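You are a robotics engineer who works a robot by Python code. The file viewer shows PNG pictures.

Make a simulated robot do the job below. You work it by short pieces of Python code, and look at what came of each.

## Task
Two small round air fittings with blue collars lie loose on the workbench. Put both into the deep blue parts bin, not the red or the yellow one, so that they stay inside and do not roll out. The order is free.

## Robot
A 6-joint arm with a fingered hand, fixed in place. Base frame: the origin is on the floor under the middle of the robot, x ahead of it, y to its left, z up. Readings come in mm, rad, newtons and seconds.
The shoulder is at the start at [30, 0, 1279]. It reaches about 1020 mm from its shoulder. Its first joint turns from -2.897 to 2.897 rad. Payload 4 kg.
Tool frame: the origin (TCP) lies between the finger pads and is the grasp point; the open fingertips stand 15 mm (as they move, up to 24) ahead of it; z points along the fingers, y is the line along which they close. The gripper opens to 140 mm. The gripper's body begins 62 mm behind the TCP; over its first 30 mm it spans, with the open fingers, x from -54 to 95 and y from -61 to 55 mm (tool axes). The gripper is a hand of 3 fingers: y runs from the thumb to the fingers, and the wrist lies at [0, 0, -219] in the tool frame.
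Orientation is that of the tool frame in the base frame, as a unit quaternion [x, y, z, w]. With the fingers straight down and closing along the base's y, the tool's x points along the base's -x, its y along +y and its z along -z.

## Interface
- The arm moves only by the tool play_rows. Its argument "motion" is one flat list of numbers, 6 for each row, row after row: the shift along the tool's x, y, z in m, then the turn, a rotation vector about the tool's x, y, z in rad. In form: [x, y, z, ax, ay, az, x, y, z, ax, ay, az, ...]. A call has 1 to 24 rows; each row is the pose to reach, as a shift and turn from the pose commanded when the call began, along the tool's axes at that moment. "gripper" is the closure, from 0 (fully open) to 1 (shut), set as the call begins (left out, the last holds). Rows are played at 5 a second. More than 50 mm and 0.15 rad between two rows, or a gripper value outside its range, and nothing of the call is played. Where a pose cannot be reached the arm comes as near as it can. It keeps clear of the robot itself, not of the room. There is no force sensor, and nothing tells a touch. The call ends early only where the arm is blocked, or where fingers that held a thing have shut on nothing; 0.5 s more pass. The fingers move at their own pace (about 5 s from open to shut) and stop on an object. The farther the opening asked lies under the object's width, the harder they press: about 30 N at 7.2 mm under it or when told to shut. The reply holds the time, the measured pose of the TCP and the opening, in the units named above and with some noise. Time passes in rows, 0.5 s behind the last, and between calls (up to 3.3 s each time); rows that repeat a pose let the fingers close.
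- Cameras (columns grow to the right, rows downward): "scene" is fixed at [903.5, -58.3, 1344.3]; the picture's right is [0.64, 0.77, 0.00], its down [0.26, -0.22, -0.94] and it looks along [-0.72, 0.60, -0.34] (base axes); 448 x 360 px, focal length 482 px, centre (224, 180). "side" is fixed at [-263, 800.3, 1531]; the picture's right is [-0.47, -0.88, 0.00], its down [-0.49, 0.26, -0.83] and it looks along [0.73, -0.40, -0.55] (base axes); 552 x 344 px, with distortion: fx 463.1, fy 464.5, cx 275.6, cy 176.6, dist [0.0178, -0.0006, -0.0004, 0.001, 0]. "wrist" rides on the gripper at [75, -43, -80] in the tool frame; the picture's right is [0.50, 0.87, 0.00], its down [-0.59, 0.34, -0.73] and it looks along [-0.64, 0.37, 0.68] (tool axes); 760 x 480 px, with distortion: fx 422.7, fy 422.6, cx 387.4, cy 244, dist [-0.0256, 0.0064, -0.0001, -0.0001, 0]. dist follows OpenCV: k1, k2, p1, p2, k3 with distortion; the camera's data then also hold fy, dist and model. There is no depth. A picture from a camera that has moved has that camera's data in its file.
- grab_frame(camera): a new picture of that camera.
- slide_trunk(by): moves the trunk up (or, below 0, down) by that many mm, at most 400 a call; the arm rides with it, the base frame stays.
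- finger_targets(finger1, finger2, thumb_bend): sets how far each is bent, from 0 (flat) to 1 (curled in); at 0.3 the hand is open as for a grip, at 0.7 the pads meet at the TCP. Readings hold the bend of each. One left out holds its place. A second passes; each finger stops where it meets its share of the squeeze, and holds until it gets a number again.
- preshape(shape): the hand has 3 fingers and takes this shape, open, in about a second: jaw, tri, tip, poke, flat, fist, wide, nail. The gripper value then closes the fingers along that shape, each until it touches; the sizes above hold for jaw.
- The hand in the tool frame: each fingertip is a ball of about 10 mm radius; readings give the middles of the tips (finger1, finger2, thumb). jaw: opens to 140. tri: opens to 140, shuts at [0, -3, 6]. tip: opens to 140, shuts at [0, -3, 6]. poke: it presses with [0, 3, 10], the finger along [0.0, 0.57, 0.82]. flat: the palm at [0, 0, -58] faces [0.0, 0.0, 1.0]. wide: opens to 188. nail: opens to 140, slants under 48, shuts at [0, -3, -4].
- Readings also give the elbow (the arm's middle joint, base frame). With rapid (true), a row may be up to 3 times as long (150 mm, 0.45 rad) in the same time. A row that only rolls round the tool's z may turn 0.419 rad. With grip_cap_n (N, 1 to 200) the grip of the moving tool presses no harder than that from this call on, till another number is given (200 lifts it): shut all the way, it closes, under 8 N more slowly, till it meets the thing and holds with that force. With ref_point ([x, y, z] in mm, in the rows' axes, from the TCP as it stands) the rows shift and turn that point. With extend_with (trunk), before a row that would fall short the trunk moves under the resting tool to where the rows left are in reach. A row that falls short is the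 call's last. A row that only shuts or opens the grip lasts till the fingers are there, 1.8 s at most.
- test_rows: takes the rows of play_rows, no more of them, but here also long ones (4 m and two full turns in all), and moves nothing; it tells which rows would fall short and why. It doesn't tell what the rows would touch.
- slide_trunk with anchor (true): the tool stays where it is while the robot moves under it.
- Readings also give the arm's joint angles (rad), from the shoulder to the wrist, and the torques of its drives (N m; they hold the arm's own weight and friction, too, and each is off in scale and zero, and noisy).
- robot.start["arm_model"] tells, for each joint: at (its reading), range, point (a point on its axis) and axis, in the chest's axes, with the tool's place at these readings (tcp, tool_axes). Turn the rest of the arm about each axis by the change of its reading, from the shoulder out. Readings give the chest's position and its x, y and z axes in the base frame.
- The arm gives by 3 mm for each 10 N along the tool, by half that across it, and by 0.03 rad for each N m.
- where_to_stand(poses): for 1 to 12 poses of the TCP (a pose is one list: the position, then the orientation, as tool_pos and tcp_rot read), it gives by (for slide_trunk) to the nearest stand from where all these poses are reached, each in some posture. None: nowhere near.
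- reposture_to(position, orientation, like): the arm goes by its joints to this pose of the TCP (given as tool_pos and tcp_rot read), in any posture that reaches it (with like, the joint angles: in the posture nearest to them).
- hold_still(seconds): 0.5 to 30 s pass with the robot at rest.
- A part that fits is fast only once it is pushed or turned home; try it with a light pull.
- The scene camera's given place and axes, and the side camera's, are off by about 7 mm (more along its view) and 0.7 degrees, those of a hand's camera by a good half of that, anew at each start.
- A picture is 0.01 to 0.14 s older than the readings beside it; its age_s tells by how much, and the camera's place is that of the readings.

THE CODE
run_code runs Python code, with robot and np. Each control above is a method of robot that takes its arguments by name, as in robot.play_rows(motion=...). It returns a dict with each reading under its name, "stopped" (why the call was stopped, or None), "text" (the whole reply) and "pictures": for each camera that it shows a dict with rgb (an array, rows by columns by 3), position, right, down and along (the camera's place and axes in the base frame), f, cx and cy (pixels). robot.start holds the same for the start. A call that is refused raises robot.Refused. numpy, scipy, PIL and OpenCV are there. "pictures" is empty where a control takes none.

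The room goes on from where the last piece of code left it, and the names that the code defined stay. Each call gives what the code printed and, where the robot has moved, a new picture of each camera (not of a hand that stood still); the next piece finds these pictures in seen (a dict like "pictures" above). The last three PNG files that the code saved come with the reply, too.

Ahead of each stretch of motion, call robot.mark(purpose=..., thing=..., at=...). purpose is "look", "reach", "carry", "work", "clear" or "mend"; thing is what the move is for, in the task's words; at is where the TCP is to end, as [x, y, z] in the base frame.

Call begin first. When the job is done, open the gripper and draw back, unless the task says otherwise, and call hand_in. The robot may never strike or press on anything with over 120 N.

Request:
begin()

```text
The code runs in /workdir/runs/start0.
clock: 0.0
tool_pos: [122.4, 419.3, 1196.5]
tcp_rot: [0.0, 1.0, 0.0, 0.0]
width: 139.9
shape: jaw
bend: [0.3, 0.3, 0.3]
fingertips: [[69.7, 40.3, 5.4], [-69.8, 39.9, 5.8], [0.1, -80.1, 5.7]]
joint angles: [-1.351, 0.208, 0.0, 2.283, 0.0, 1.571, -0.22]
joint torques: [0.81, -11.28, -0.93, -8.76, 0.02, 0.1, 0.14]
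elbow: [44.3, 75.1, 1632.8]
trunk travel left (down, up): [-278.0, 312.0]
chest position: [0.3, 1.3, 1278.2]
chest axes: [[1.0, 0.0002, -0.0001], [-0.0002, 1.0, -0.0002], [0.0001, 0.0002, 1.0]]
at 0 s; pictures: scene, wrist, side
```

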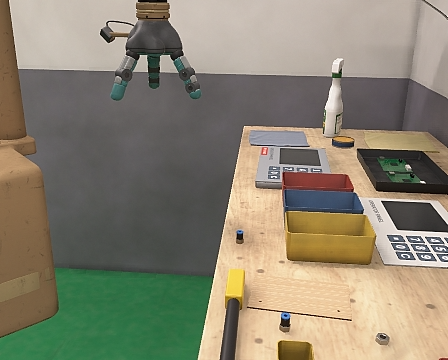

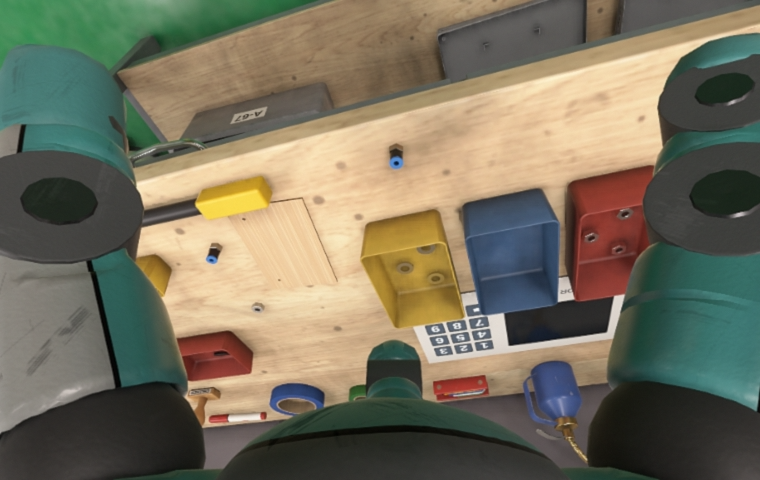

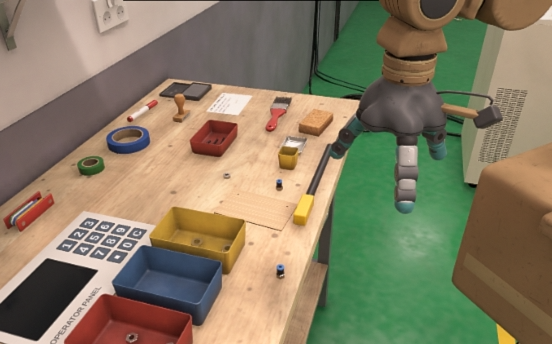

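```python
from PIL import Image
import cv2
s=robot.start
print({k:v for k,v in s.items() if k not in('pictures',)})
for k,p in s['pictures'].items():
    print(k,{a:b for a,b in p.items() if a!='rgb'})
    im=Image.fromarray(p['rgb']); im.resize((im.width*2,im.height*2) if k=='wrist' else (im.width*3,im.height*3),Image.LANCZOS).save(f'{k}0.png')
```

```text
{'stopped': None, 'text': 'clock: 0.0\ntool_pos: [122.4, 419.3, 1196.5]\ntcp_rot: [0.0, 1.0, 0.0, 0.0]\nwidth: 139.9\nshape: jaw\nbend: [0.3, 0.3, 0.3]\nfingertips: [[69.7, 40.3, 5.4], [-69.8, 39.9, 5.8], [0.1, -80.1, 5.7]]\njoint angles: [-1.351, 0.208, 0.0, 2.283, 0.0, 1.571, -0.22]\njoint torques: [0.81, -11.28, -0.93, -8.76, 0.02, 0.1, 0.14]\nelbow: [44.3, 75.1, 1632.8]\ntrunk travel left (down, up): [-278.0, 312.0]\nchest position: [0.3, 1.3, 1278.2]\nchest axes: [[1.0, 0.0002, -0.0001], [-0.0002, 1.0, -0.0002], [0.0001, 0.0002, 1.0]]', 'clock': 0.0, 'tool_pos': [122.4, 419.3, 1196.5], 'tcp_rot': [0.0, 1.0, 0.0, 0.0], 'width': 139.9, 'shape': 'jaw', 'bend': [0.3, 0.3, 0.3], 'fingertips': [[69.7, 40.3, 5.4], [-69.8, 39.9, 5.8], [0.1, -80.1, 5.7]], 'joint angles': [-1.351, 0.208, 0.0, 2.283, 0.0, 1.571, -0.22], 'joint torques': [0.81, -11.28, -0.93, -8.76, 0.02, 0.1, 0.14], 'elbow': [44.3, 75.1, 1632.8], 'trunk travel left (down, up)': [-278.0, 312.0], 'chest position': [0.3, 1.3, 1278.2], 'chest axes': [[1.0, 0.0002, -0.0001], [-0.0002, 1.0, -0.0002], [0.0001, 0.0002, 1.0]], 'arm_model': {'at': [-1.35158, 0.20752, 0.0, 2.28254, 0.0, 1.5708, -0.21921], 'range': [[-2.86234, 2.86234], [-0.90757, 1.46608], [0.0, 0.0], [0.48869, 2.9147], [-2.86234, 2.86234], [-2.00713, 2.00713], [-3.00197, 3.00197]], 'point': [[29.9, -0.2, -165.4], [29.9, -0.3, 0.2], [34.8, 21.7, 107.1], [46.2, 72.9, 356.5], [101.5, 321.2, 137.0], [123.3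, 418.8, 137.1], [123.3, 418.9, 72.1]], 'axis': [[0.0001, 0.0002, -1.0], [0.0, 0.0, 0.0], [0.0, 0.0, 0.0], [0.0, 0.0, 0.0], [0.2174, 0.9761, 0.0002], [-0.9761, 0.2174, -0.0001], [0.0002, 0.0002, -1.0]], 'slides': [False, False, False, False, False, False, False], 'tcp': [123.3, 418.9, -82.0], 'tool_axes': [[-1.0, -0.0001, -0.0002], [-0.0001, 1.0, 0.0002], [0.0002, 0.0002, -1.0]]}}
scene {'position': array([ 903.5,  -58.3, 1344.3]), 'right': array([0.6413, 0.7673, 0.    ]), 'down': array([ 0.2631, -0.2199, -0.9394]), 'along': array([-0.7208,  0.6024, -0.3429]), 'f': 481.6, 'cx': 224.0, 'cy': 180.0, 'age_s': 0.072}
wrist {'position': array([  49.9,  375.7, 1277.2]), 'right': array([-0.4999,  0.8661,  0.0009]), 'down': array([0.5887, 0.339 , 0.7338]), 'along': array([ 0.6352,  0.3673, -0.6794]), 'f': 422.7, 'cx': 387.4, 'cy': 244.0, 'fy': 422.6, 'dist': array([-0.0256,  0.0064, -0.0001, -0.0001,  0.    ]), 'model': 'radial', 'age_s': 0.092}
side {'position': array([-263. ,  800.3, 1531. ]), 'right': array([-0.4749, -0.8801,  0.    ]), 'down': array([-0.4854,  0.2619, -0.8342]), 'along': array([ 0.7341, -0.3961, -0.5515]), 'f': 463.1, 'cx': 275.6, 'cy': 176.6, 'fy': 464.5, 'dist': array([ 0.0178, -0.0006, -0.0004,  0.001 ,  0.    ]), 'model': 'radial', 'age_s': 0.077}
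at 0 s; pictures: scene0.png, wrist0.png, side0.png
```

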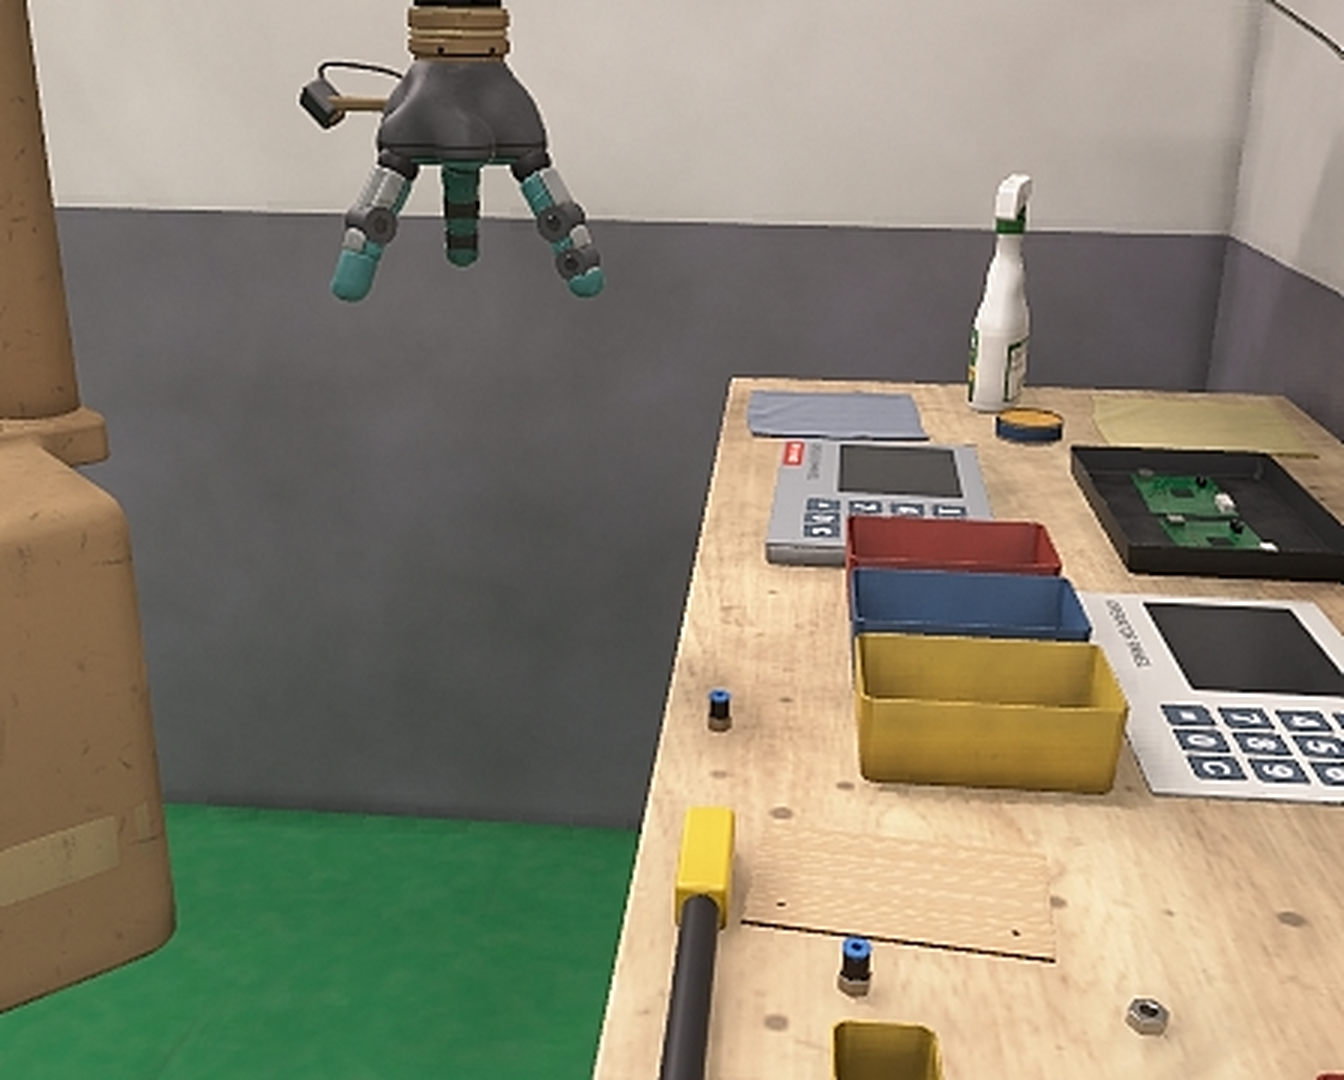

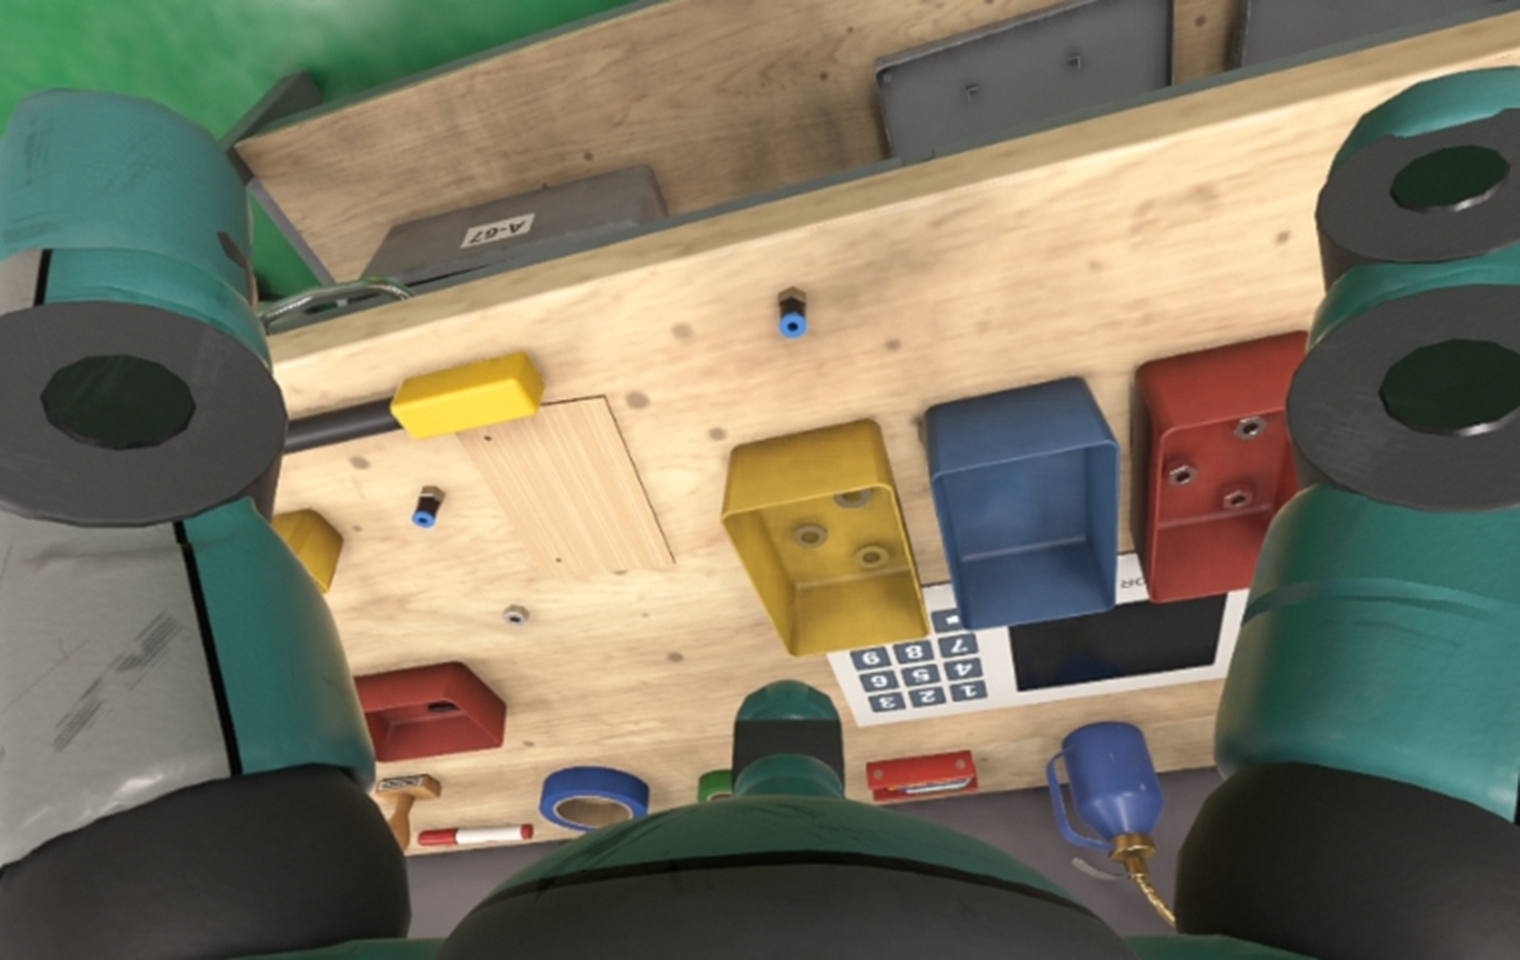

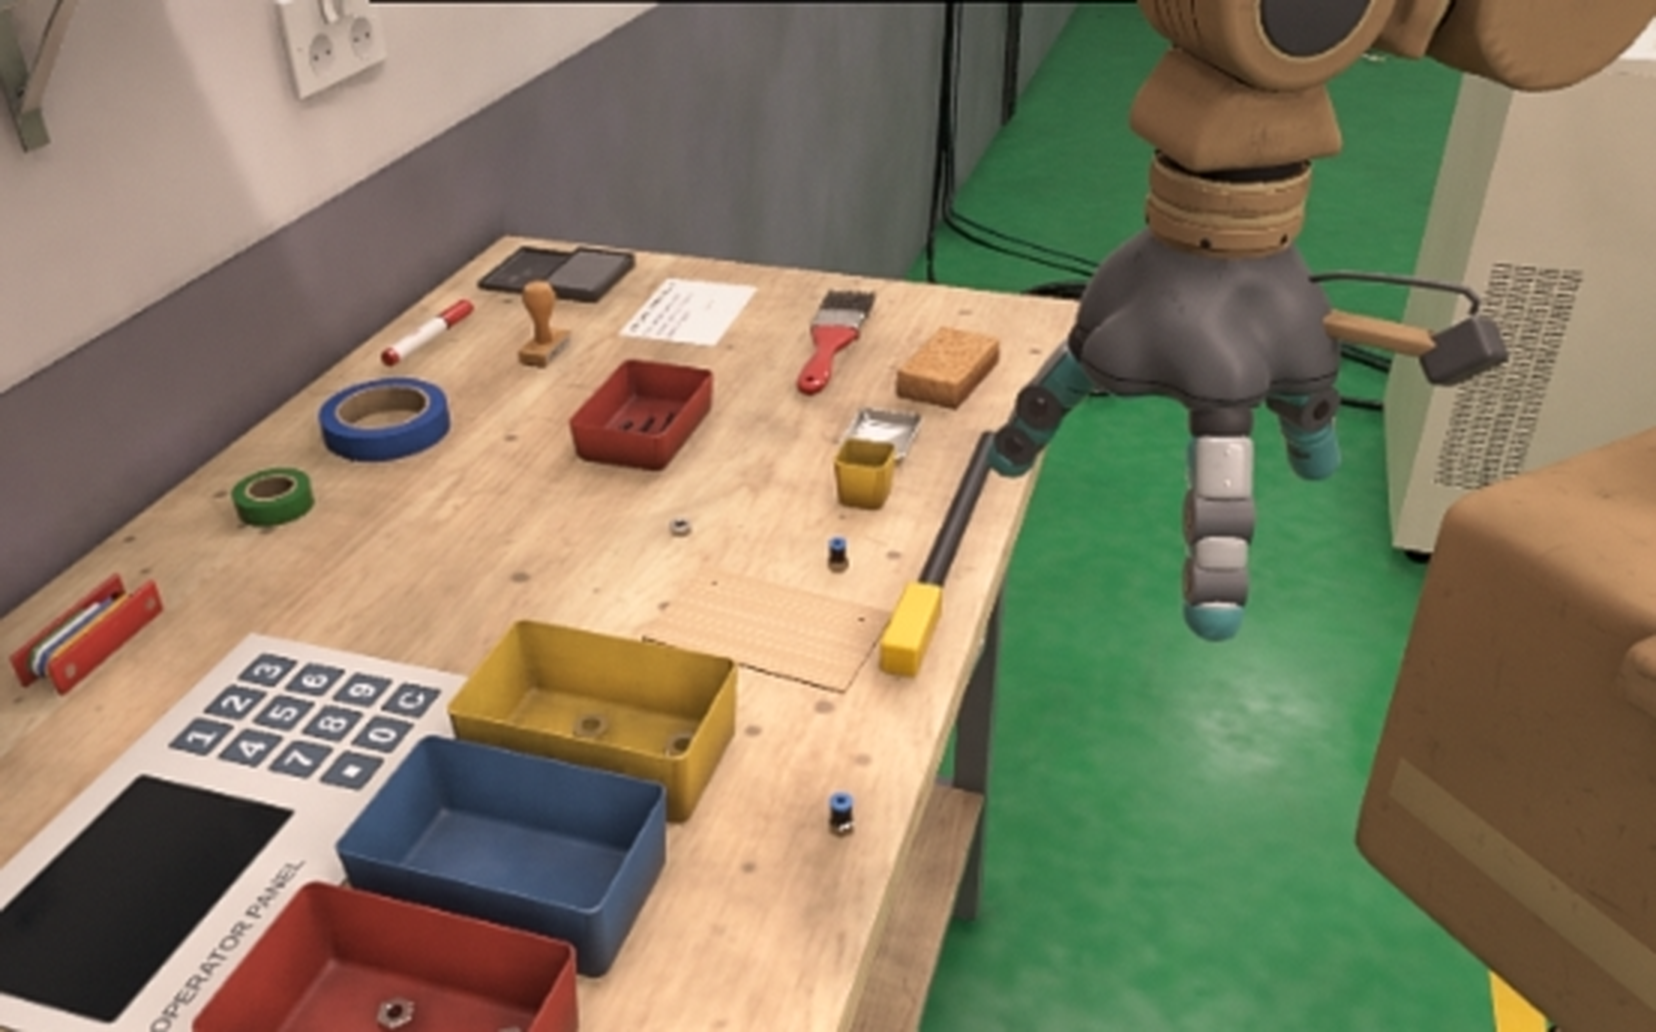

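```python
from scipy.spatial.transform import Rotation as R
P0=s['pictures']
def Kd(p):
    K=np.array([[p['f'],0,p['cx']],[0,p.get('fy',p['f']),p['cy']],[0,0,1.]])
    return K,np.array(p.get('dist',np.zeros(5)),float)
def Rm(p):
    M=np.array([p['right'],p['down'],p['along']],float)
    U,_,Vt=np.linalg.svd(M); return U@Vt
def ray(p,uv):
    K,d=Kd(p)
    n=cv2.undistortPoints(np.array([[uv]],float),K,d)[0,0]
    v=Rm(p).T@np.array([n[0],n[1],1]); return np.array(p['position'],float),v/np.linalg.norm(v)
def proj(p,X):
    K,d=Kd(p); X=np.atleast_2d(X).astype(float)
    c=(X-p['position'])@Rm(p).T
    return cv2.projectPoints(c,np.zeros(3),np.zeros(3),K,d)[0][:,0]
def tri(obs):
    A=np.zeros((3,3));b=np.zeros(3);rs=[ray(p,uv) for p,uv in obs]
    for o,v in rs:
        M=np.eye(3)-np.outer(v,v);A+=M;b+=M@o
    X=np.linalg.solve(A,b)
    return X,[round(float(np.linalg.norm(np.cross(X-o,v))),1) for o,v in rs]
def onz(p,uv,z):
    o,v=ray(p,uv);return o+v*(z-o[2])/v[2]
def avg(cam,n=6):
    fr=[robot.grab_frame(camera=cam)['pictures'][cam] for _ in range(n)]
    p=dict(fr[-1]);p['rgb']=np.mean([f['rgb'] for f in fr],0).round().astype(np.uint8)
    for k in('position','right','down','along'):p[k]=np.mean([f[k] for f in fr],0)
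    return p
def crop(p,c,h=20,k=12):
    x0,y0=int(c[0])-h,int(c[1])-h
    im=Image.fromarray(p['rgb']).crop((x0,y0,x0+2*h,y0+2*h)).resize((2*h*k,2*h*k),Image.BICUBIC)
    from PIL import ImageDraw
    d=ImageDraw.Draw(im)
    st=5 if h<=25 else 10 if h<=60 else 20
    for i in range(2*h):
        if (x0+i)%st==0: d.line([((i+.5)*k,0),((i+.5)*k,8)],fill='red');d.text(((i+.5)*k-8,8),str(x0+i),fill='red')
        if (y0+i)%st==0: d.line([(0,(i+.5)*k),(8,(i+.5)*k)],fill='red');d.text((9,(i+.5)*k-5),str(y0+i),fill='red')
    return im
def sheet(ims,nc,name):
    w=max(i.width for i in ims);h=max(i.height for i in ims);nr=-(-len(ims)//nc)
    S=Image.new('RGB',(w*nc,h*nr))
    for i,im in enumerate(ims):S.paste(im,((i%nc)*w,(i//nc)*h))
    S.save(name)
A0={c:avg(c) for c in('scene','wrist','side')}
print(A0['wrist']['position'],A0['wrist']['along'])
sheet([crop(A0['scene'],(240,236)),crop(A0['wrist'],(396,157)),crop(A0['side'],(280,271)),crop(A0['scene'],(285,322)),crop(A0['wrist'],(213,253)),crop(A0['side'],(279,184))],3,'c.png')
pts={'Atop':[(239.5,231.7),(396,163),(280,266.7)],'Btop':[(285,315.3),(211,259.3),(278.8,181)],'nut':[(382,337.5),(257,307.5),(226.5,174.7)],
'b1':[(284,190),(558,222),(199.5,303)],'b2':[(284,210.5),(466,237),(221.5,262)],'b3':[(363,208),(478,315),(141,245)],'b4':[(354.5,192),(556,304),(112.5,282)]}
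for k,v in pts.items():
    o=[(A0[c],uv) for c,uv in zip(('scene','wrist','side'),v)]
    print(k,tri(o), tri(o[:2])[0].round(1),tri(o[1:])[0].round(1),tri(o[::2])[0].round(1))
```

```text
[  49.9  375.7 1277.2] [ 0.6352  0.3673 -0.6794]
Atop (array([269.92368976, 507.85834391, 929.67056924]), [3.3, 4.5, 5.2]) [269.1 512.3 925.5] [261.5 507.6 940.6] [274.6 503.6 929.5]
Btop (array([513.72404709, 378.93532105, 929.96106751]), [2.6, 6.0, 6.7]) [513.6 383.3 926.3] [491.9 384.1 946.7] [517.7 373.3 931.4]
nut (array([618.19150303, 465.56058138, 912.30417772]), [3.2, 7.6, 7.3]) [617.9 471.3 907.2] [594.7 468.4 928.7] [622.6 458.6 914.2]
b1 (array([228.23452126, 674.61789695, 965.00308893]), [5.1, 6.4, 5.7]) [226.3 682.8 959.5] [220.5 671.5 975.6] [234.8 669.5 962.9]
b2 (array([296.87843618, 607.48101204, 960.23363046]), [6.7, 8.1, 6.7]) [294.5 613.9 954.4] [286.7 606.8 974. ] [304.7 600.1 958.2]
b3 (array([404.87817943, 717.02384816, 965.47846096]), [1.6, 3.2, 3.1]) [404.1 720.4 963. ] [400.3 715.5 969.6] [407.9 714.6 965.7]
b4 (array([335.65585827, 783.73372712, 965.3488945 ]), [4.9, 6.9, 5.8]) [333.8 792.3 960.1] [326.5 779.6 975.3] [342.1 778.9 963.9]
at 0 s; pictures: c.png
```

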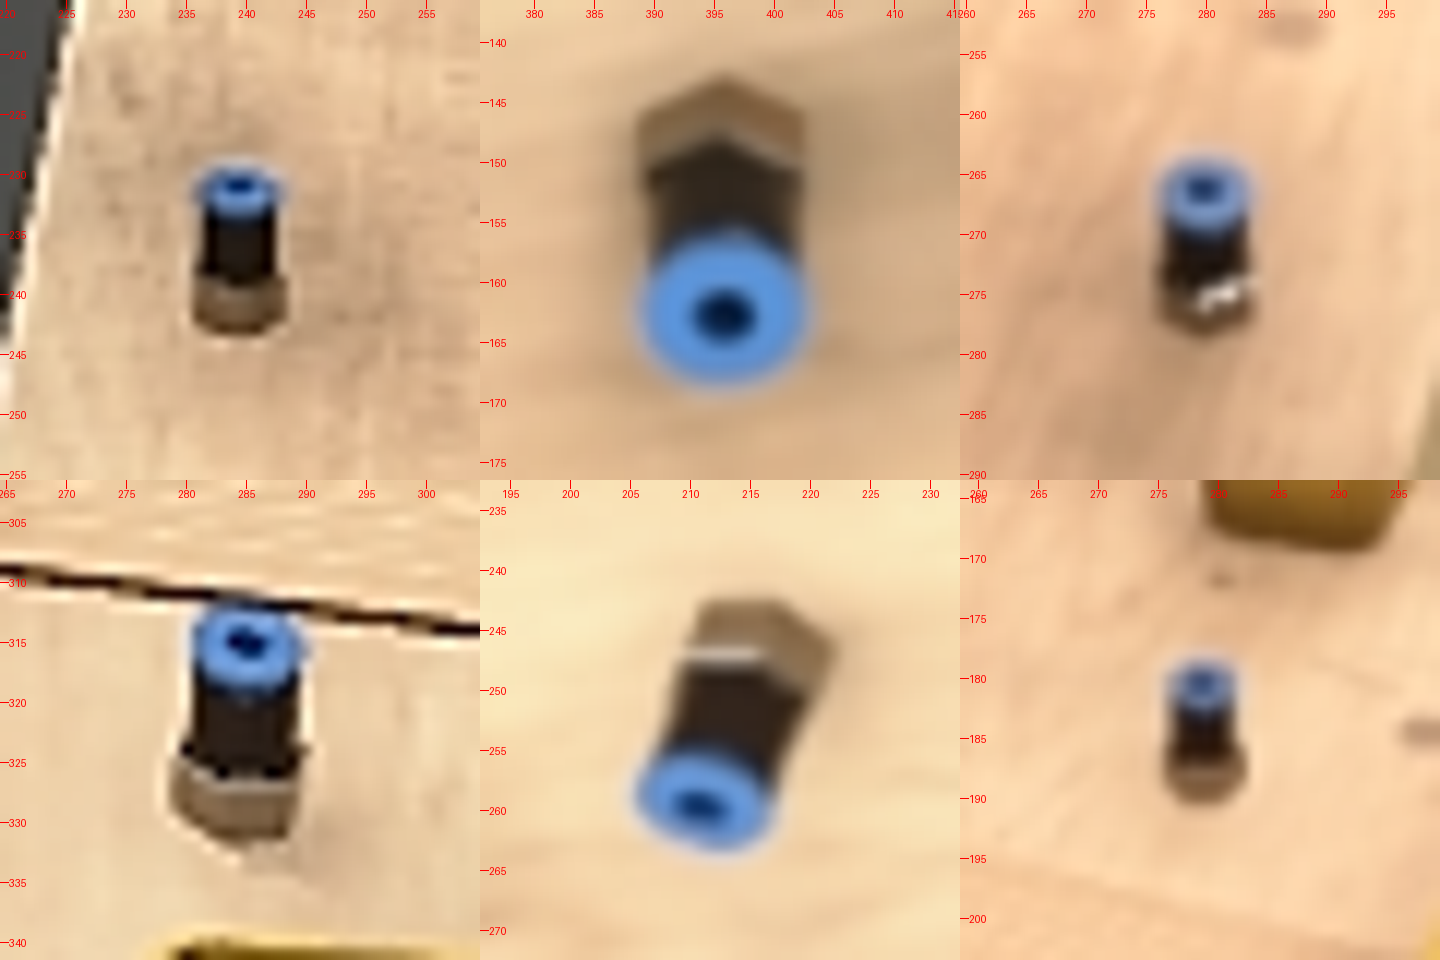

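```python
lm={'h1':[(260,301),(243.5,218.7),(287,206)],'h2':[(338.3,310.7),(279,279.7),(238,194)],'k1':[(260,270.5),(319,199.7),(274.3,235.3)],'k2':[(281.5,261.7),(358,217),(250.7,243.3)],
'k3':[(239.5,257.7),(341,165),(287.3,253)],'k4':[(261.7,233),(446,172),(249,288.7)],'k5':[(258.3,340.3),(179.5,231),(297.7,184.7)],'k6':[(429.7,306),(337,328.3),(173,192)]}
cams=('scene','wrist','side')
def refine(p,uv,r=4):
    g=p['rgb'].astype(float).mean(2);u,v=uv
    for it in range(6):
        x0,y0=int(round(u)),int(round(v));h=r+3
        w=g[y0-h:y0+h+1,x0-h:x0+h+1];yy,xx=np.mgrid[y0-h:y0+h+1,x0-h:x0+h+1]
        m=np.hypot(xx-u,yy-v)<=r
        d=np.median(w[~m])-w;d=np.clip(d-0.35*d[m].max(),0,None)*m
        u,v=(d*xx).sum()/d.sum(),(d*yy).sum()/d.sum()
    return (round(u,2),round(v,2))
LM={k:[refine(A0[c],uv,(3 if k[0]=='h' else 6)) for c,uv in zip(cams,v)] for k,v in lm.items()}
for k,v in LM.items():print(k,np.array(v).tolist(),tri([(A0[c],uv) for c,uv in zip(cams,v)]))
Rt=R.from_quat(s['tcp_rot']).as_matrix();tips=np.array(s['fingertips'])@Rt.T+s['tool_pos']
from PIL import ImageDraw
ims=[]
for c in('scene','side'):
    for t in tips:
        uv=proj(A0[c],t)[0];im=crop(A0[c],uv);d=ImageDraw.Draw(im)
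        rr=10*A0[c]['f']/((t-A0[c]['position'])@A0[c]['along'])*12
        x,y=(uv-(uv.astype(int)-20)+.5)*12;d.ellipse([x-rr,y-rr,x+rr,y+rr],outline='yellow');ims.append(im);print(c,uv,rr/12)
sheet(ims,3,'c.png')
```

```text
h1 [[259.85, 301.0], [243.35, 218.66], [286.62, 206.0]] (array([444.35392536, 396.51933447, 910.09011569]), [2.7, 5.7, 6.4])
h2 [[338.21, 310.68], [278.74, 279.61], [237.66, 194.0]] (array([537.78200797, 472.58818859, 909.32026406]), [3.1, 6.7, 6.6])
k1 [[260.16, 270.71], [318.11, 199.9], [273.22, 228.96]] (array([378.0560496 , 462.44335225, 911.26865485]), [4.3, 10.3, 10.8])
k2 [[281.31, 261.5], [358.25, 216.62], [250.35, 243.12]] (array([375.51334414, 517.18300633, 906.57217874]), [3.0, 5.4, 5.6])
k3 [[239.64, 257.58], [340.9, 165.67], [286.54, 252.9]] (array([316.90363567, 467.21202008, 906.88817701]), [2.9, 4.5, 5.2])
k4 [[261.59, 232.97], [445.94, 171.99], [249.16, 288.72]] (array([268.10500411, 570.59601547, 906.36603078]), [3.3, 4.8, 4.8])
k5 [[258.23, 340.36], [179.36, 230.82], [297.52, 184.56]] (array([508.46528913, 331.73890768, 907.37786659]), [2.6, 6.3, 7.2])
k6 [[430.13, 305.95], [337.25, 328.25], [172.88, 191.98]] (array([618.39860501, 599.56985415, 906.10901654]), [4.6, 8.0, 6.8])
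scene [150.99413946  84.53527891] 4.925484255080029
scene [191.56783921  93.98706898] 5.4907188609658775
scene [113.63739398  96.2310521 ] 5.631575391937943
side [401.1533568  211.07728343] 8.356769792863087
side [334.87698684 157.91498354] 7.0492697528880095
side [434.09335234 159.46908128] 7.090681130125039
at 0 s; pictures: c.png
```

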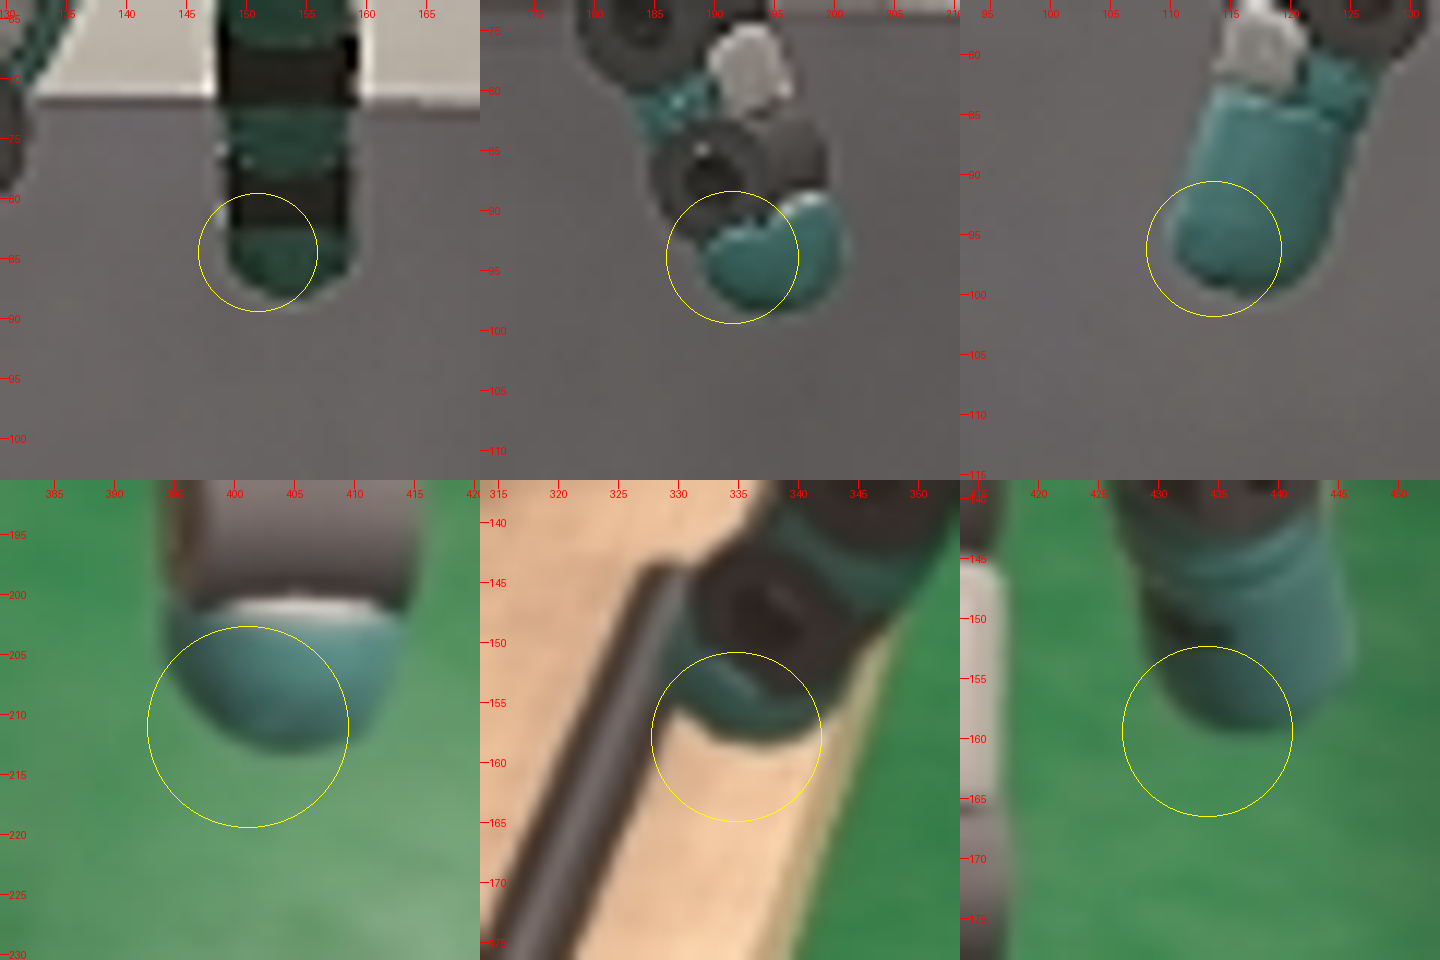

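```python
from scipy.optimize import least_squares
LM['k1'][2]=(274.2,235.2)
LM['A']=[(239.4,231.0),(395.8,162.6),(279.8,266.3)]
LM['B']=[(284.9,315.0),(210.8,259.6),(278.7,180.4)]
views={c+'0':(c,A0[c]) for c in cams}
obs=[]  # view, point name or xyz, uv, sigma
for k,v in LM.items():
    for c,uv in zip(cams,v):obs.append((c+'0',k,uv,0.3 if k[0]!='k' else 0.6))
for k in('b1','b2','b3','b4'):
    for c,uv in zip(cams,pts[k]):obs.append((c+'0',k,uv,2.0))
for t,uv in zip(tips,[(153.7,83.3),(195,93),(116.7,94.5)]):obs.append(('scene0',t,uv,0.8))
for t,uv in zip(tips,[(404.2,204.6),(336.8,151.2),(437.2,152.4)]):obs.append(('side0',t,uv,1.0))
def corr(p,x):
    q=dict(p);M=Rm(p)
    q['position']=np.array(p['position'])+M.T@x[:3]
    M2=R.from_rotvec(x[3:]).as_matrix()@M
    q['right'],q['down'],q['along']=M2;return q
def BA(verbose=True):
    global CX,PT,ZT,VC
    names=sorted({o[1] for o in obs if isinstance(o[1],str)})
    wv=[v for v in views if views[v][0]=='wrist']
    X0=[tri([(views[o[0]][1],o[2]) for o in obs if isinstance(o[1],str) and o[1]==n])[0] for n in names]
    x0=np.r_[np.zeros(18+6*len(wv)),905,np.ravel(X0)];n0=18+6*len(wv)
    def un(x):
        cx={c:x[6*i:6*i+6] for i,c in enumerate(cams)}
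        vc={v:corr(p,cx[c]+(x[18+6*wv.index(v):24+6*wv.index(v)] if v in wv else 0)) for v,(c,p) in views.items()}
        return cx,vc,x[n0],dict(zip(names,x[n0+1:].reshape(-1,3)))
    def f(x):
        cx,vc,zt,pt=un(x);r=[]
        for v,n,uv,sg in obs:r+=list((proj(vc[v],pt[n] if isinstance(n,str) else n)[0]-uv)/sg)
        for c in cams:
            k=0.55 if c=='wrist' else 1
            r+=list(cx[c]/(k*np.array([4.5,4.5,8,.008,.008,.008])))
        r+=list(x[18:n0]/np.tile([.5,.5,.5,.002,.002,.002],len(wv)))
        r+=[(pt[n][2]-zt)/.2 for n in names if n[0]=='k']
        r+=[(pt['A'][2]-pt['B'][2])/.3]
        return np.array(r)
    so=least_squares(f,x0,x_scale='jac',loss='soft_l1',f_scale=2)
    CX,VC,ZT,PT=un(so.x);sd=np.sqrt(np.diag(np.linalg.inv(so.jac.T@so.jac)))
    if verbose:
        print('cost',so.cost,'n',len(so.fun),'table',ZT,sd[n0])
        for c in cams:print(c,CX[c].round(4))
        for i,n in enumerate(names):
            if n[0]!='k':print(n,PT[n].round(1),sd[n0+1+3*i:n0+4+3*i].round(1))
    return so
so=BA()
for n,v,uv in [('hammer head top','scene0',(233,293)),('hammer handle','scene0',(229,340)),('Abase','scene0',(239.5,241.7))]:
    print(n,onz(VC[v],uv,ZT+15).round(0))
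for uv in [(278,341),(311,342)]:print('small yellow',onz(VC['scene0'],uv,ZT+38).round(0))
for uv in [(280,167),(294,169)]:print('small yellow base',onz(VC['side0'],uv,ZT).round(0))
for n in 'AB':
    for v in VC: print(n,v,proj(VC[v],[*PT[n][:2],ZT]).round(1))
```

```text
cost 10.466885985838864 n 127 table 901.8807016793065 2.0244214558018614
scene [-3.5362e+00 -5.0310e-01  3.7380e-01  1.5000e-03 -1.0000e-04  1.2200e-02]
wrist [ 0.0381 -0.8535  1.9237 -0.0034  0.003  -0.003 ]
side [2.9018e+00 6.4169e+00 1.9313e+00 4.0000e-03 9.0000e-03 1.8000e-03]
A [267.3 510.  925.8] [2.  1.7 1.9]
B [511.3 381.9 925.8] [2.9 2.1 1.9]
b1 [224.7 677.1 962.8] [2.9 3.1 3.3]
b2 [293.2 611.1 958.2] [3.4 2.9 3.6]
b3 [402.7 719.1 961.3] [3.9 3.6 3.4]
b4 [332.2 786.2 962.6] [3.6 3.7 3.3]
h1 [442.  399.4 905. ] [2.6 1.9 2. ]
h2 [535.3 476.1 904.6] [3.1 2.2 2.1]
hammer head top [412. 369. 917.]
hammer handle [494. 291. 917.]
Abase [288. 492. 917.]
small yellow [557. 320. 940.]
small yellow [585. 352. 940.]
small yellow base [593. 334. 902.]
small yellow base [569. 308. 902.]
A scene0 [[239.2 242.1]]
A wrist0 [[395.5 149. ]]
A side0 [[280.  275.9]]
B scene0 [[284.  328.8]]
B wrist0 [[216.  245.7]]
B side0 [[278.7 188.9]]
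at 0 s; pictures: none, as the robot has not moved
```

```python
R0=R.from_quat([0,1,0,0])
def ori(yaw):return R.from_euler('z',yaw,degrees=True)*R0
cmd={'p':np.array(s['tool_pos'],float),'yaw':0.}
def rows(path):
    Rc=ori(cmd['yaw']);m=[]
    for p,y in path:m+=list(Rc.inv().apply(np.array(p)-cmd['p'])/1000)+list((Rc.inv()*ori(y)).as_rotvec())
    return [float(v) for v in m]
def bez(ctrl,n,yaw=None):
    from math import comb
    C=np.array([cmd['p']]+list(ctrl),float);k=len(C)-1;t=np.linspace(0,1,400)[:,None]
    Q=sum(comb(k,i)*t**i*(1-t)**(k-i)*C[i] for i in range(k+1))
    L=np.r_[0,np.cumsum(np.linalg.norm(np.diff(Q,axis=0),axis=1))]
    u=np.arange(1,n+1)/n;u=3*u**2-2*u**3
    y1=cmd['yaw'] if yaw is None else yaw
    return [(np.array([np.interp(a*L[-1],L,Q[:,j]) for j in range(3)]),cmd['yaw']+(y1-cmd['yaw'])*a) for a in u]
def play(path,**kw):
    global last
    last=robot.play_rows(motion=rows(path),**kw)
    cmd['p']=np.array(path[-1][0],float);cmd['yaw']=path[-1][1]
    print('cmd',cmd,'stopped',last['stopped']);print(last['text']);return last
q=[float(v) for v in ori(-15).as_quat()]
print(robot.where_to_stand(poses=[[267,510,922]+q,[511,382,922]+q,[313,698,925]+q,[313,698,1030]+q])['text'])
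hA=np.array([267.3,510,985.])
path=bez([[255,503,1110],hA],14,yaw=-15)
t=robot.test_rows(motion=rows(path));print(t['text'])
robot.mark(purpose='reach',thing='first air fitting with blue collar',at=hA.tolist())
play(path,gripper=0.72)
```

```text
by: -100.0
would fall short: row 2, 3, 4, 5, 6, 7, 8, 9, 10, 11, 12, 13, 14 (row 2: the arm would meet the robot's body; short by 14.0 mm and 0.017 rad; another posture of the arm reaches the last pose; with extend_with the robot looks for a place from which the rows are in reach)
fingertips at the last pose, as now bent (base frame): [[211.0, 567.0, 979.0], [346.0, 530.0, 979.0], [248.0, 433.0, 979.0]]
cmd {'p': array([267.3, 510. , 985. ]), 'yaw': np.float64(-15.0)} stopped None
clock: 0.9
tool_pos: [123.9, 421.4, 1194.9]
tcp_rot: [0.0, 1.0, 0.0, 0.0]
width: 100.0
shape: jaw
bend: [0.41, 0.41, 0.42]
fingertips: [[53.7, 30.6, 5.1], [-53.3, 31.3, 5.0], [0.6, -60.7, 4.8]]
joint angles: [-1.351, 0.211, 0.0, 2.283, 0.0, 1.571, -0.222]
joint torques: [1.03, -11.78, -0.53, -8.6, 0.08, 0.07, 0.14]
elbow: [47.1, 72.2, 1636.3]
out of reach, approached as far as the arm can: row 2 (row 2: the arm would meet the robot's body; short by 14.0 mm and 0.017 rad)
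joints allow a turn about the tool's z of: [3.142, -2.793]
trunk travel left (down, up): [-278.0, 312.0]
chest position: [0.3, 1.3, 1278.2]
chest axes: [[1.0, 0.0, -0.0001], [0.0, 1.0, -0.0002], [0.0001, 0.0002, 1.0]]
at 1 s; pictures: scene, wrist, side
```

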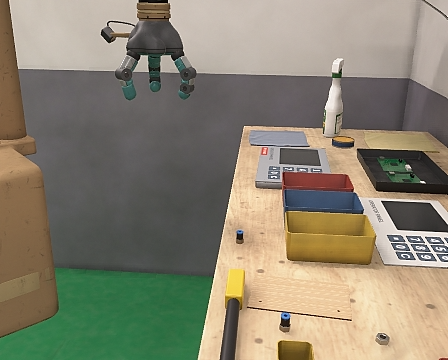

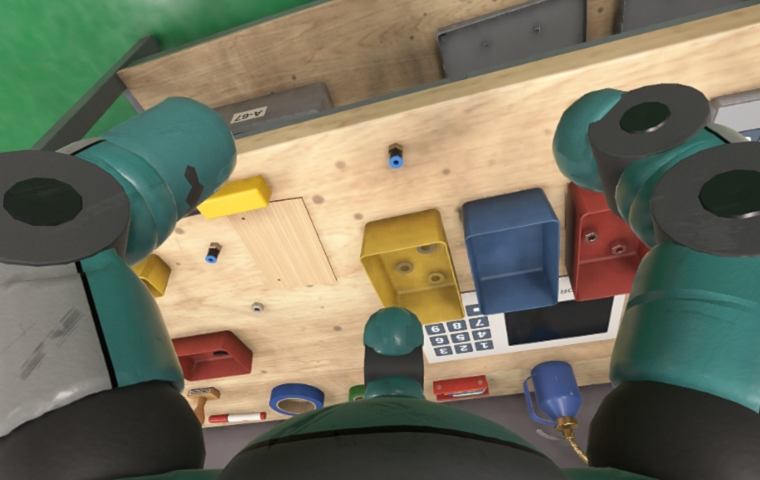

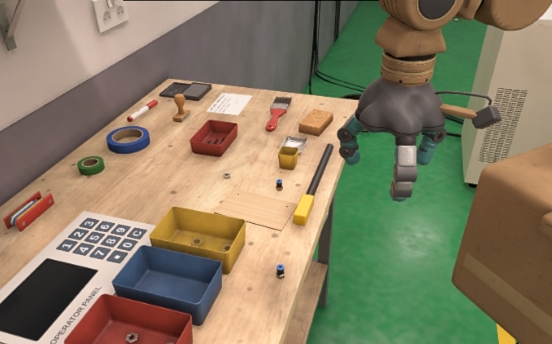

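```python
cmd={'p':np.array([124.4,421.0,1194.4]),'yaw':0.}
g=robot.grab_frame(camera='wrist');print(g['text'])
def test(path):return robot.test_rows(motion=rows(path))['text']
for d in [(10,45,0),(0,0,-40),(40,0,0),(30,30,0),(20,40,0),(20,40,-20),(-30,0,0),(143,89,0),(143,89,-60),(143,89,-110),(143,89,-170),(143,89,-210),(143,89,-272),(387,-39,-172),(387,-39,-272),(189,277,-172),(189,277,-272)]:
    print(d,test([(cmd['p']+d,0 if np.linalg.norm(d)<80 else -15)]).split('\n')[0])
for p in ([267,510,922],[267,510,1030],[511,382,922],[511,382,1030],[313,698,925],[313,698,1030]):
    print(p,robot.where_to_stand(poses=[p+q])['text'])
```

```text
taken
(10, 45, 0) would fall short: row 1 (row 1: the arm would meet the robot's body; short by 46.0 mm and 0.0 rad; another posture of the arm reaches the last pose; with extend_with the robot looks for a place from which the rows are in reach)
(0, 0, -40) would fall short: row 1 (row 1: the arm would meet the robot's body; short by 40.0 mm and 0.0 rad; another posture of the arm reaches the last pose; with extend_with the robot looks for a place from which the rows are in reach)
(40, 0, 0) every row is in reach
(30, 30, 0) would fall short: row 1 (row 1: the arm would meet the robot's body; short by 42.0 mm and 0.0 rad; another posture of the arm reaches the last pose; with extend_with the robot looks for a place from which the rows are in reach)
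(20, 40, 0) would fall short: row 1 (row 1: the arm would meet the robot's body; short by 45.0 mm and 0.0 rad; another posture of the arm reaches the last pose; with extend_with the robot looks for a place from which the rows are in reach)
(20, 40, -20) would fall short: row 1 (row 1: the arm would meet the robot's body; short by 49.0 mm and 0.0 rad; the last pose is in reach with the trunk moved by 100.0 mm; with extend_with the robot looks for a place from which the rows are in reach)
(-30, 0, 0) every row is in reach
(143, 89, 0) would fall short: row 1 (row 1: the arm would meet the robot's body; short by 168.0 mm and 0.262 rad; another posture of the arm reaches the last pose; with extend_with the robot looks for a place from which the rows are in reach)
(143, 89, -60) would fall short: row 1 (row 1: the arm would meet the robot's body; short by 179.0 mm and 0.262 rad; another posture of the arm reaches the last pose; with extend_with the robot looks for a place from which the rows are in reach)
(143, 89, -110) would fall short: row 1 (row 1: the arm would meet the robot's body; short by 201.0 mm and 0.262 rad; another posture of the arm reaches the last pose; with extend_with the robot looks for a place from which the rows are in reach)
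(143, 89, -170) would fall short: row 1 (row 1: the arm would meet the robot's body; short by 239.0 mm and 0.262 rad; another posture of the arm reaches the last pose; with extend_with the robot looks for a place from which the rows are in reach)
(143, 89, -210) would fall short: row 1 (row 1: the arm would meet the robot's body; short by 269.0 mm and 0.262 rad; another posture of the arm reaches the last pose; with extend_with the robot looks for a place from which the rows are in reach)
(143, 89, -272) would fall short: row 1 (row 1: the arm would meet the robot's body; short by 320.0 mm and 0.262 rad; another posture of the arm reaches the last pose; with extend_with the robot looks for a place from which the rows are in reach)
(387, -39, -172) would fall short: row 1 (row 1: the arm would meet the robot's body; short by 424.0 mm and 0.262 rad; another posture of the arm reaches the last pose; with extend_with the robot looks for a place from which the rows are in reach)
(387, -39, -272) would fall short: row 1 (row 1: the arm would meet the robot's body; short by 474.0 mm and 0.279 rad; another posture of the arm reaches the last pose; with extend_with the robot looks for a place from which the rows are in reach)
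(189, 277, -172) would fall short: row 1 (row 1: the arm would meet the robot's body; short by 377.0 mm and 0.262 rad; another posture of the arm reaches the last pose; with extend_with the robot looks for a place from which the rows are in reach)
(189, 277, -272) would fall short: row 1 (row 1: the arm would meet the robot's body; short by 432.0 mm and 0.262 rad; the last pose is in reach with the trunk moved by -50.0 mm; with extend_with the robot looks for a place from which the rows are in reach)
[267, 510, 922] by: 0.0
[267, 510, 1030] by: 0.0
[511, 382, 922] by: 0.0
[511, 382, 1030] by: 0.0
[313, 698, 925] by: -100.0
[313, 698, 1030] by: 0.0
at 2 s; pictures: scene, wrist, side
```

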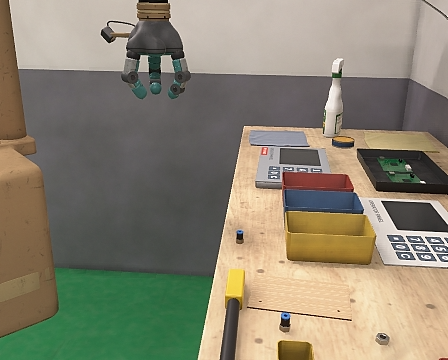

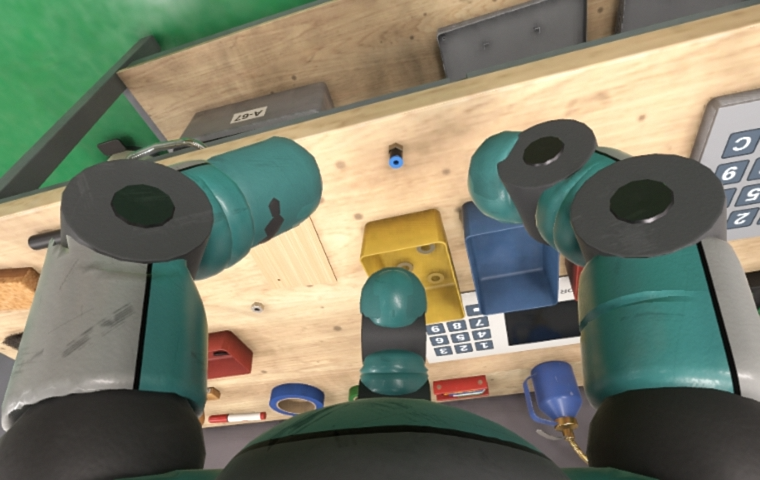

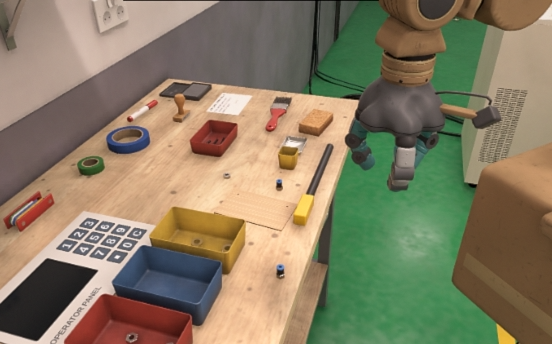

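```python
def pol(h,r,z):return np.array([30+r*np.cos(np.radians(h)),r*np.sin(np.radians(h)),z])
for h in (85,76,75,74,72,70,66,62,55,45,38):
    a=pol(h,431,1194.4)
    print(h,test([(a,0),(pol(h,480,1160),0),(pol(h,562,1100),-15),(pol(h,562,985),-15),(pol(h,562,922),-15),(pol(h,562,1020),-15),(pol(h,730,1020),-15),(pol(h,753,1020),-15),(pol(h,753,925),-15)]).split('\n')[0])
```

```text
85 would fall short: row 1, 2, 3, 4, 5, 6, 7, 8, 9 (row 1: the arm would meet the robot's body; short by 4.0 mm and 0.0 rad; the last pose is in reach with the trunk moved by -50.0 mm; with extend_with the robot looks for a place from which the rows are in reach)
76 would fall short: row 2, 3, 4, 5, 6, 7, 8, 9 (row 2: the arm would meet the robot's body; short by 57.0 mm and 0.0 rad; the last pose is in reach with the trunk moved by -50.0 mm; with extend_with the robot looks for a place from which the rows are in reach)
75 would fall short: row 2, 3, 4, 5, 6, 7, 8, 9 (row 2: the arm would meet the robot's body; short by 55.0 mm and 0.0 rad; the last pose is in reach with the trunk moved by -50.0 mm; with extend_with the robot looks for a place from which the rows are in reach)
74 would fall short: row 2, 3, 4, 5, 6, 7, 8, 9 (row 2: the arm would meet the robot's body; short by 19.0 mm and 0.0 rad; the last pose is in reach with the trunk moved by -50.0 mm; with extend_with the robot looks for a place from which the rows are in reach)
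72 would fall short: row 2, 3, 4, 5, 6, 7, 8, 9 (row 2: the arm would meet the robot's body; short by 20.0 mm and 0.0 rad; the last pose is in reach with the trunk moved by -50.0 mm; with extend_with the robot looks for a place from which the rows are in reach)
70 would fall short: row 2, 3, 4, 5, 6, 7, 8, 9 (row 2: the arm would meet the robot's body; short by 22.0 mm and 0.0 rad; the last pose is in reach with the trunk moved by -50.0 mm; with extend_with the robot looks for a place from which the rows are in reach)
66 would fall short: row 2, 3, 4, 5, 6, 7, 8, 9 (row 2: the arm would meet the robot's body; short by 24.0 mm and 0.0 rad; the last pose is in reach with the trunk moved by -50.0 mm; with extend_with the robot looks for a place from which the rows are in reach)
62 would fall short: row 2, 3, 4, 5, 6, 7, 8, 9 (row 2: the arm would meet the robot's body; short by 28.0 mm and 0.0 rad; the last pose is in reach with the trunk moved by -50.0 mm; with extend_with the robot looks for a place from which the rows are in reach)
55 every row is in reach
45 every row is in reach
38 every row is in reach
at 2 s; pictures: scene, wrist, side
```

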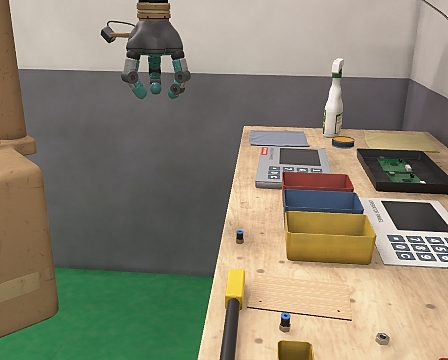

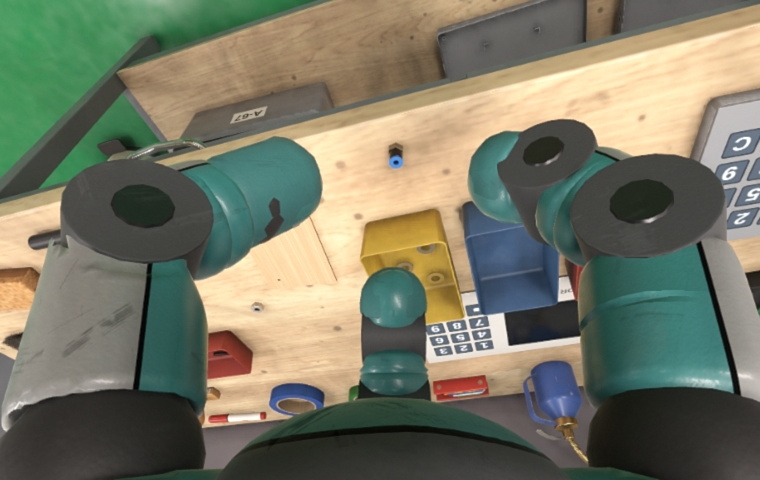

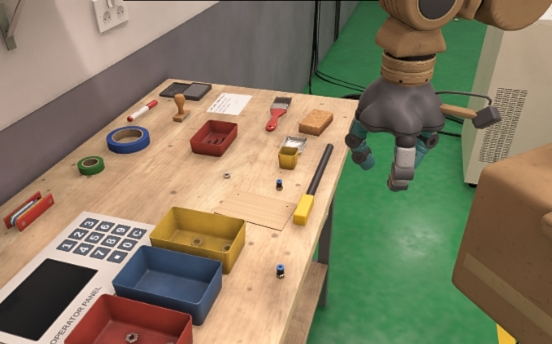

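```python
def q2(r,z,tr=0):
    dz=z+219-(1278.4+tr);d=np.hypot(r,dz);a,b=364.1,416.7
    return np.pi/2-np.arctan2(dz,r)-np.arccos(np.clip((a*a+d*d-b*b)/(2*a*d),-1,1))
print(q2(431,1194.9))
for h in(65,68):
  for r,z in [(480,1160),(520,1130),(562,1100),(562,1050),(562,1020),(562,985),(562,922),(650,1020),(700,1020),(753,1120),(753,1070),(753,1020),(753,985),(753,960),(753,940),(753,925),(725,925)]:
    t=test([(pol(50,431,1194.4),0),(pol(50,r,z),-15),(pol(h,r,z),-15)]).split('\n')[0]
    print(h,r,z,round(q2(r,z),2),t[:150])
```

```text
0.21392128209325323
65 480 1160 0.39 would fall short: row 3 (row 3: the arm would meet the robot's body; short by 56.0 mm and 0.0 rad; the last pose is in reach with the trunk moved by -
65 520 1130 0.53 every row is in reach
65 562 1100 0.67 every row is in reach
65 562 1050 0.75 every row is in reach
65 562 1020 0.81 every row is in reach
65 562 985 0.88 every row is in reach
65 562 922 1.01 every row is in reach
65 650 1020 1.0 every row is in reach
65 700 1020 1.14 every row is in reach
65 753 1120 1.22 every row is in reach
65 753 1070 1.27 every row is in reach
65 753 1020 1.34 every row is in reach
65 753 985 1.4 every row is in reach
65 753 960 1.45 every row is in reach
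65 753 940 1.5 every row is in reach
65 753 925 1.53 every row is in reach
65 725 925 1.39 every row is in reach
68 480 1160 0.39 would fall short: row 3 (row 3: the arm would meet the robot's body; short by 81.0 mm and 0.0 rad; the last pose is in reach with the trunk moved by -
68 520 1130 0.53 every row is in reach
68 562 1100 0.67 every row is in reach
68 562 1050 0.75 every row is in reach
68 562 1020 0.81 every row is in reach
68 562 985 0.88 every row is in reach
68 562 922 1.01 every row is in reach
68 650 1020 1.0 every row is in reach
68 700 1020 1.14 every row is in reach
68 753 1120 1.22 every row is in reach
68 753 1070 1.27 every row is in reach
68 753 1020 1.34 every row is in reach
68 753 985 1.4 every row is in reach
68 753 960 1.45 every row is in reach
68 753 940 1.5 every row is in reach
68 753 925 1.53 every row is in reach
68 725 925 1.39 every row is in reach
at 2 s; pictures: scene, wrist, side
```

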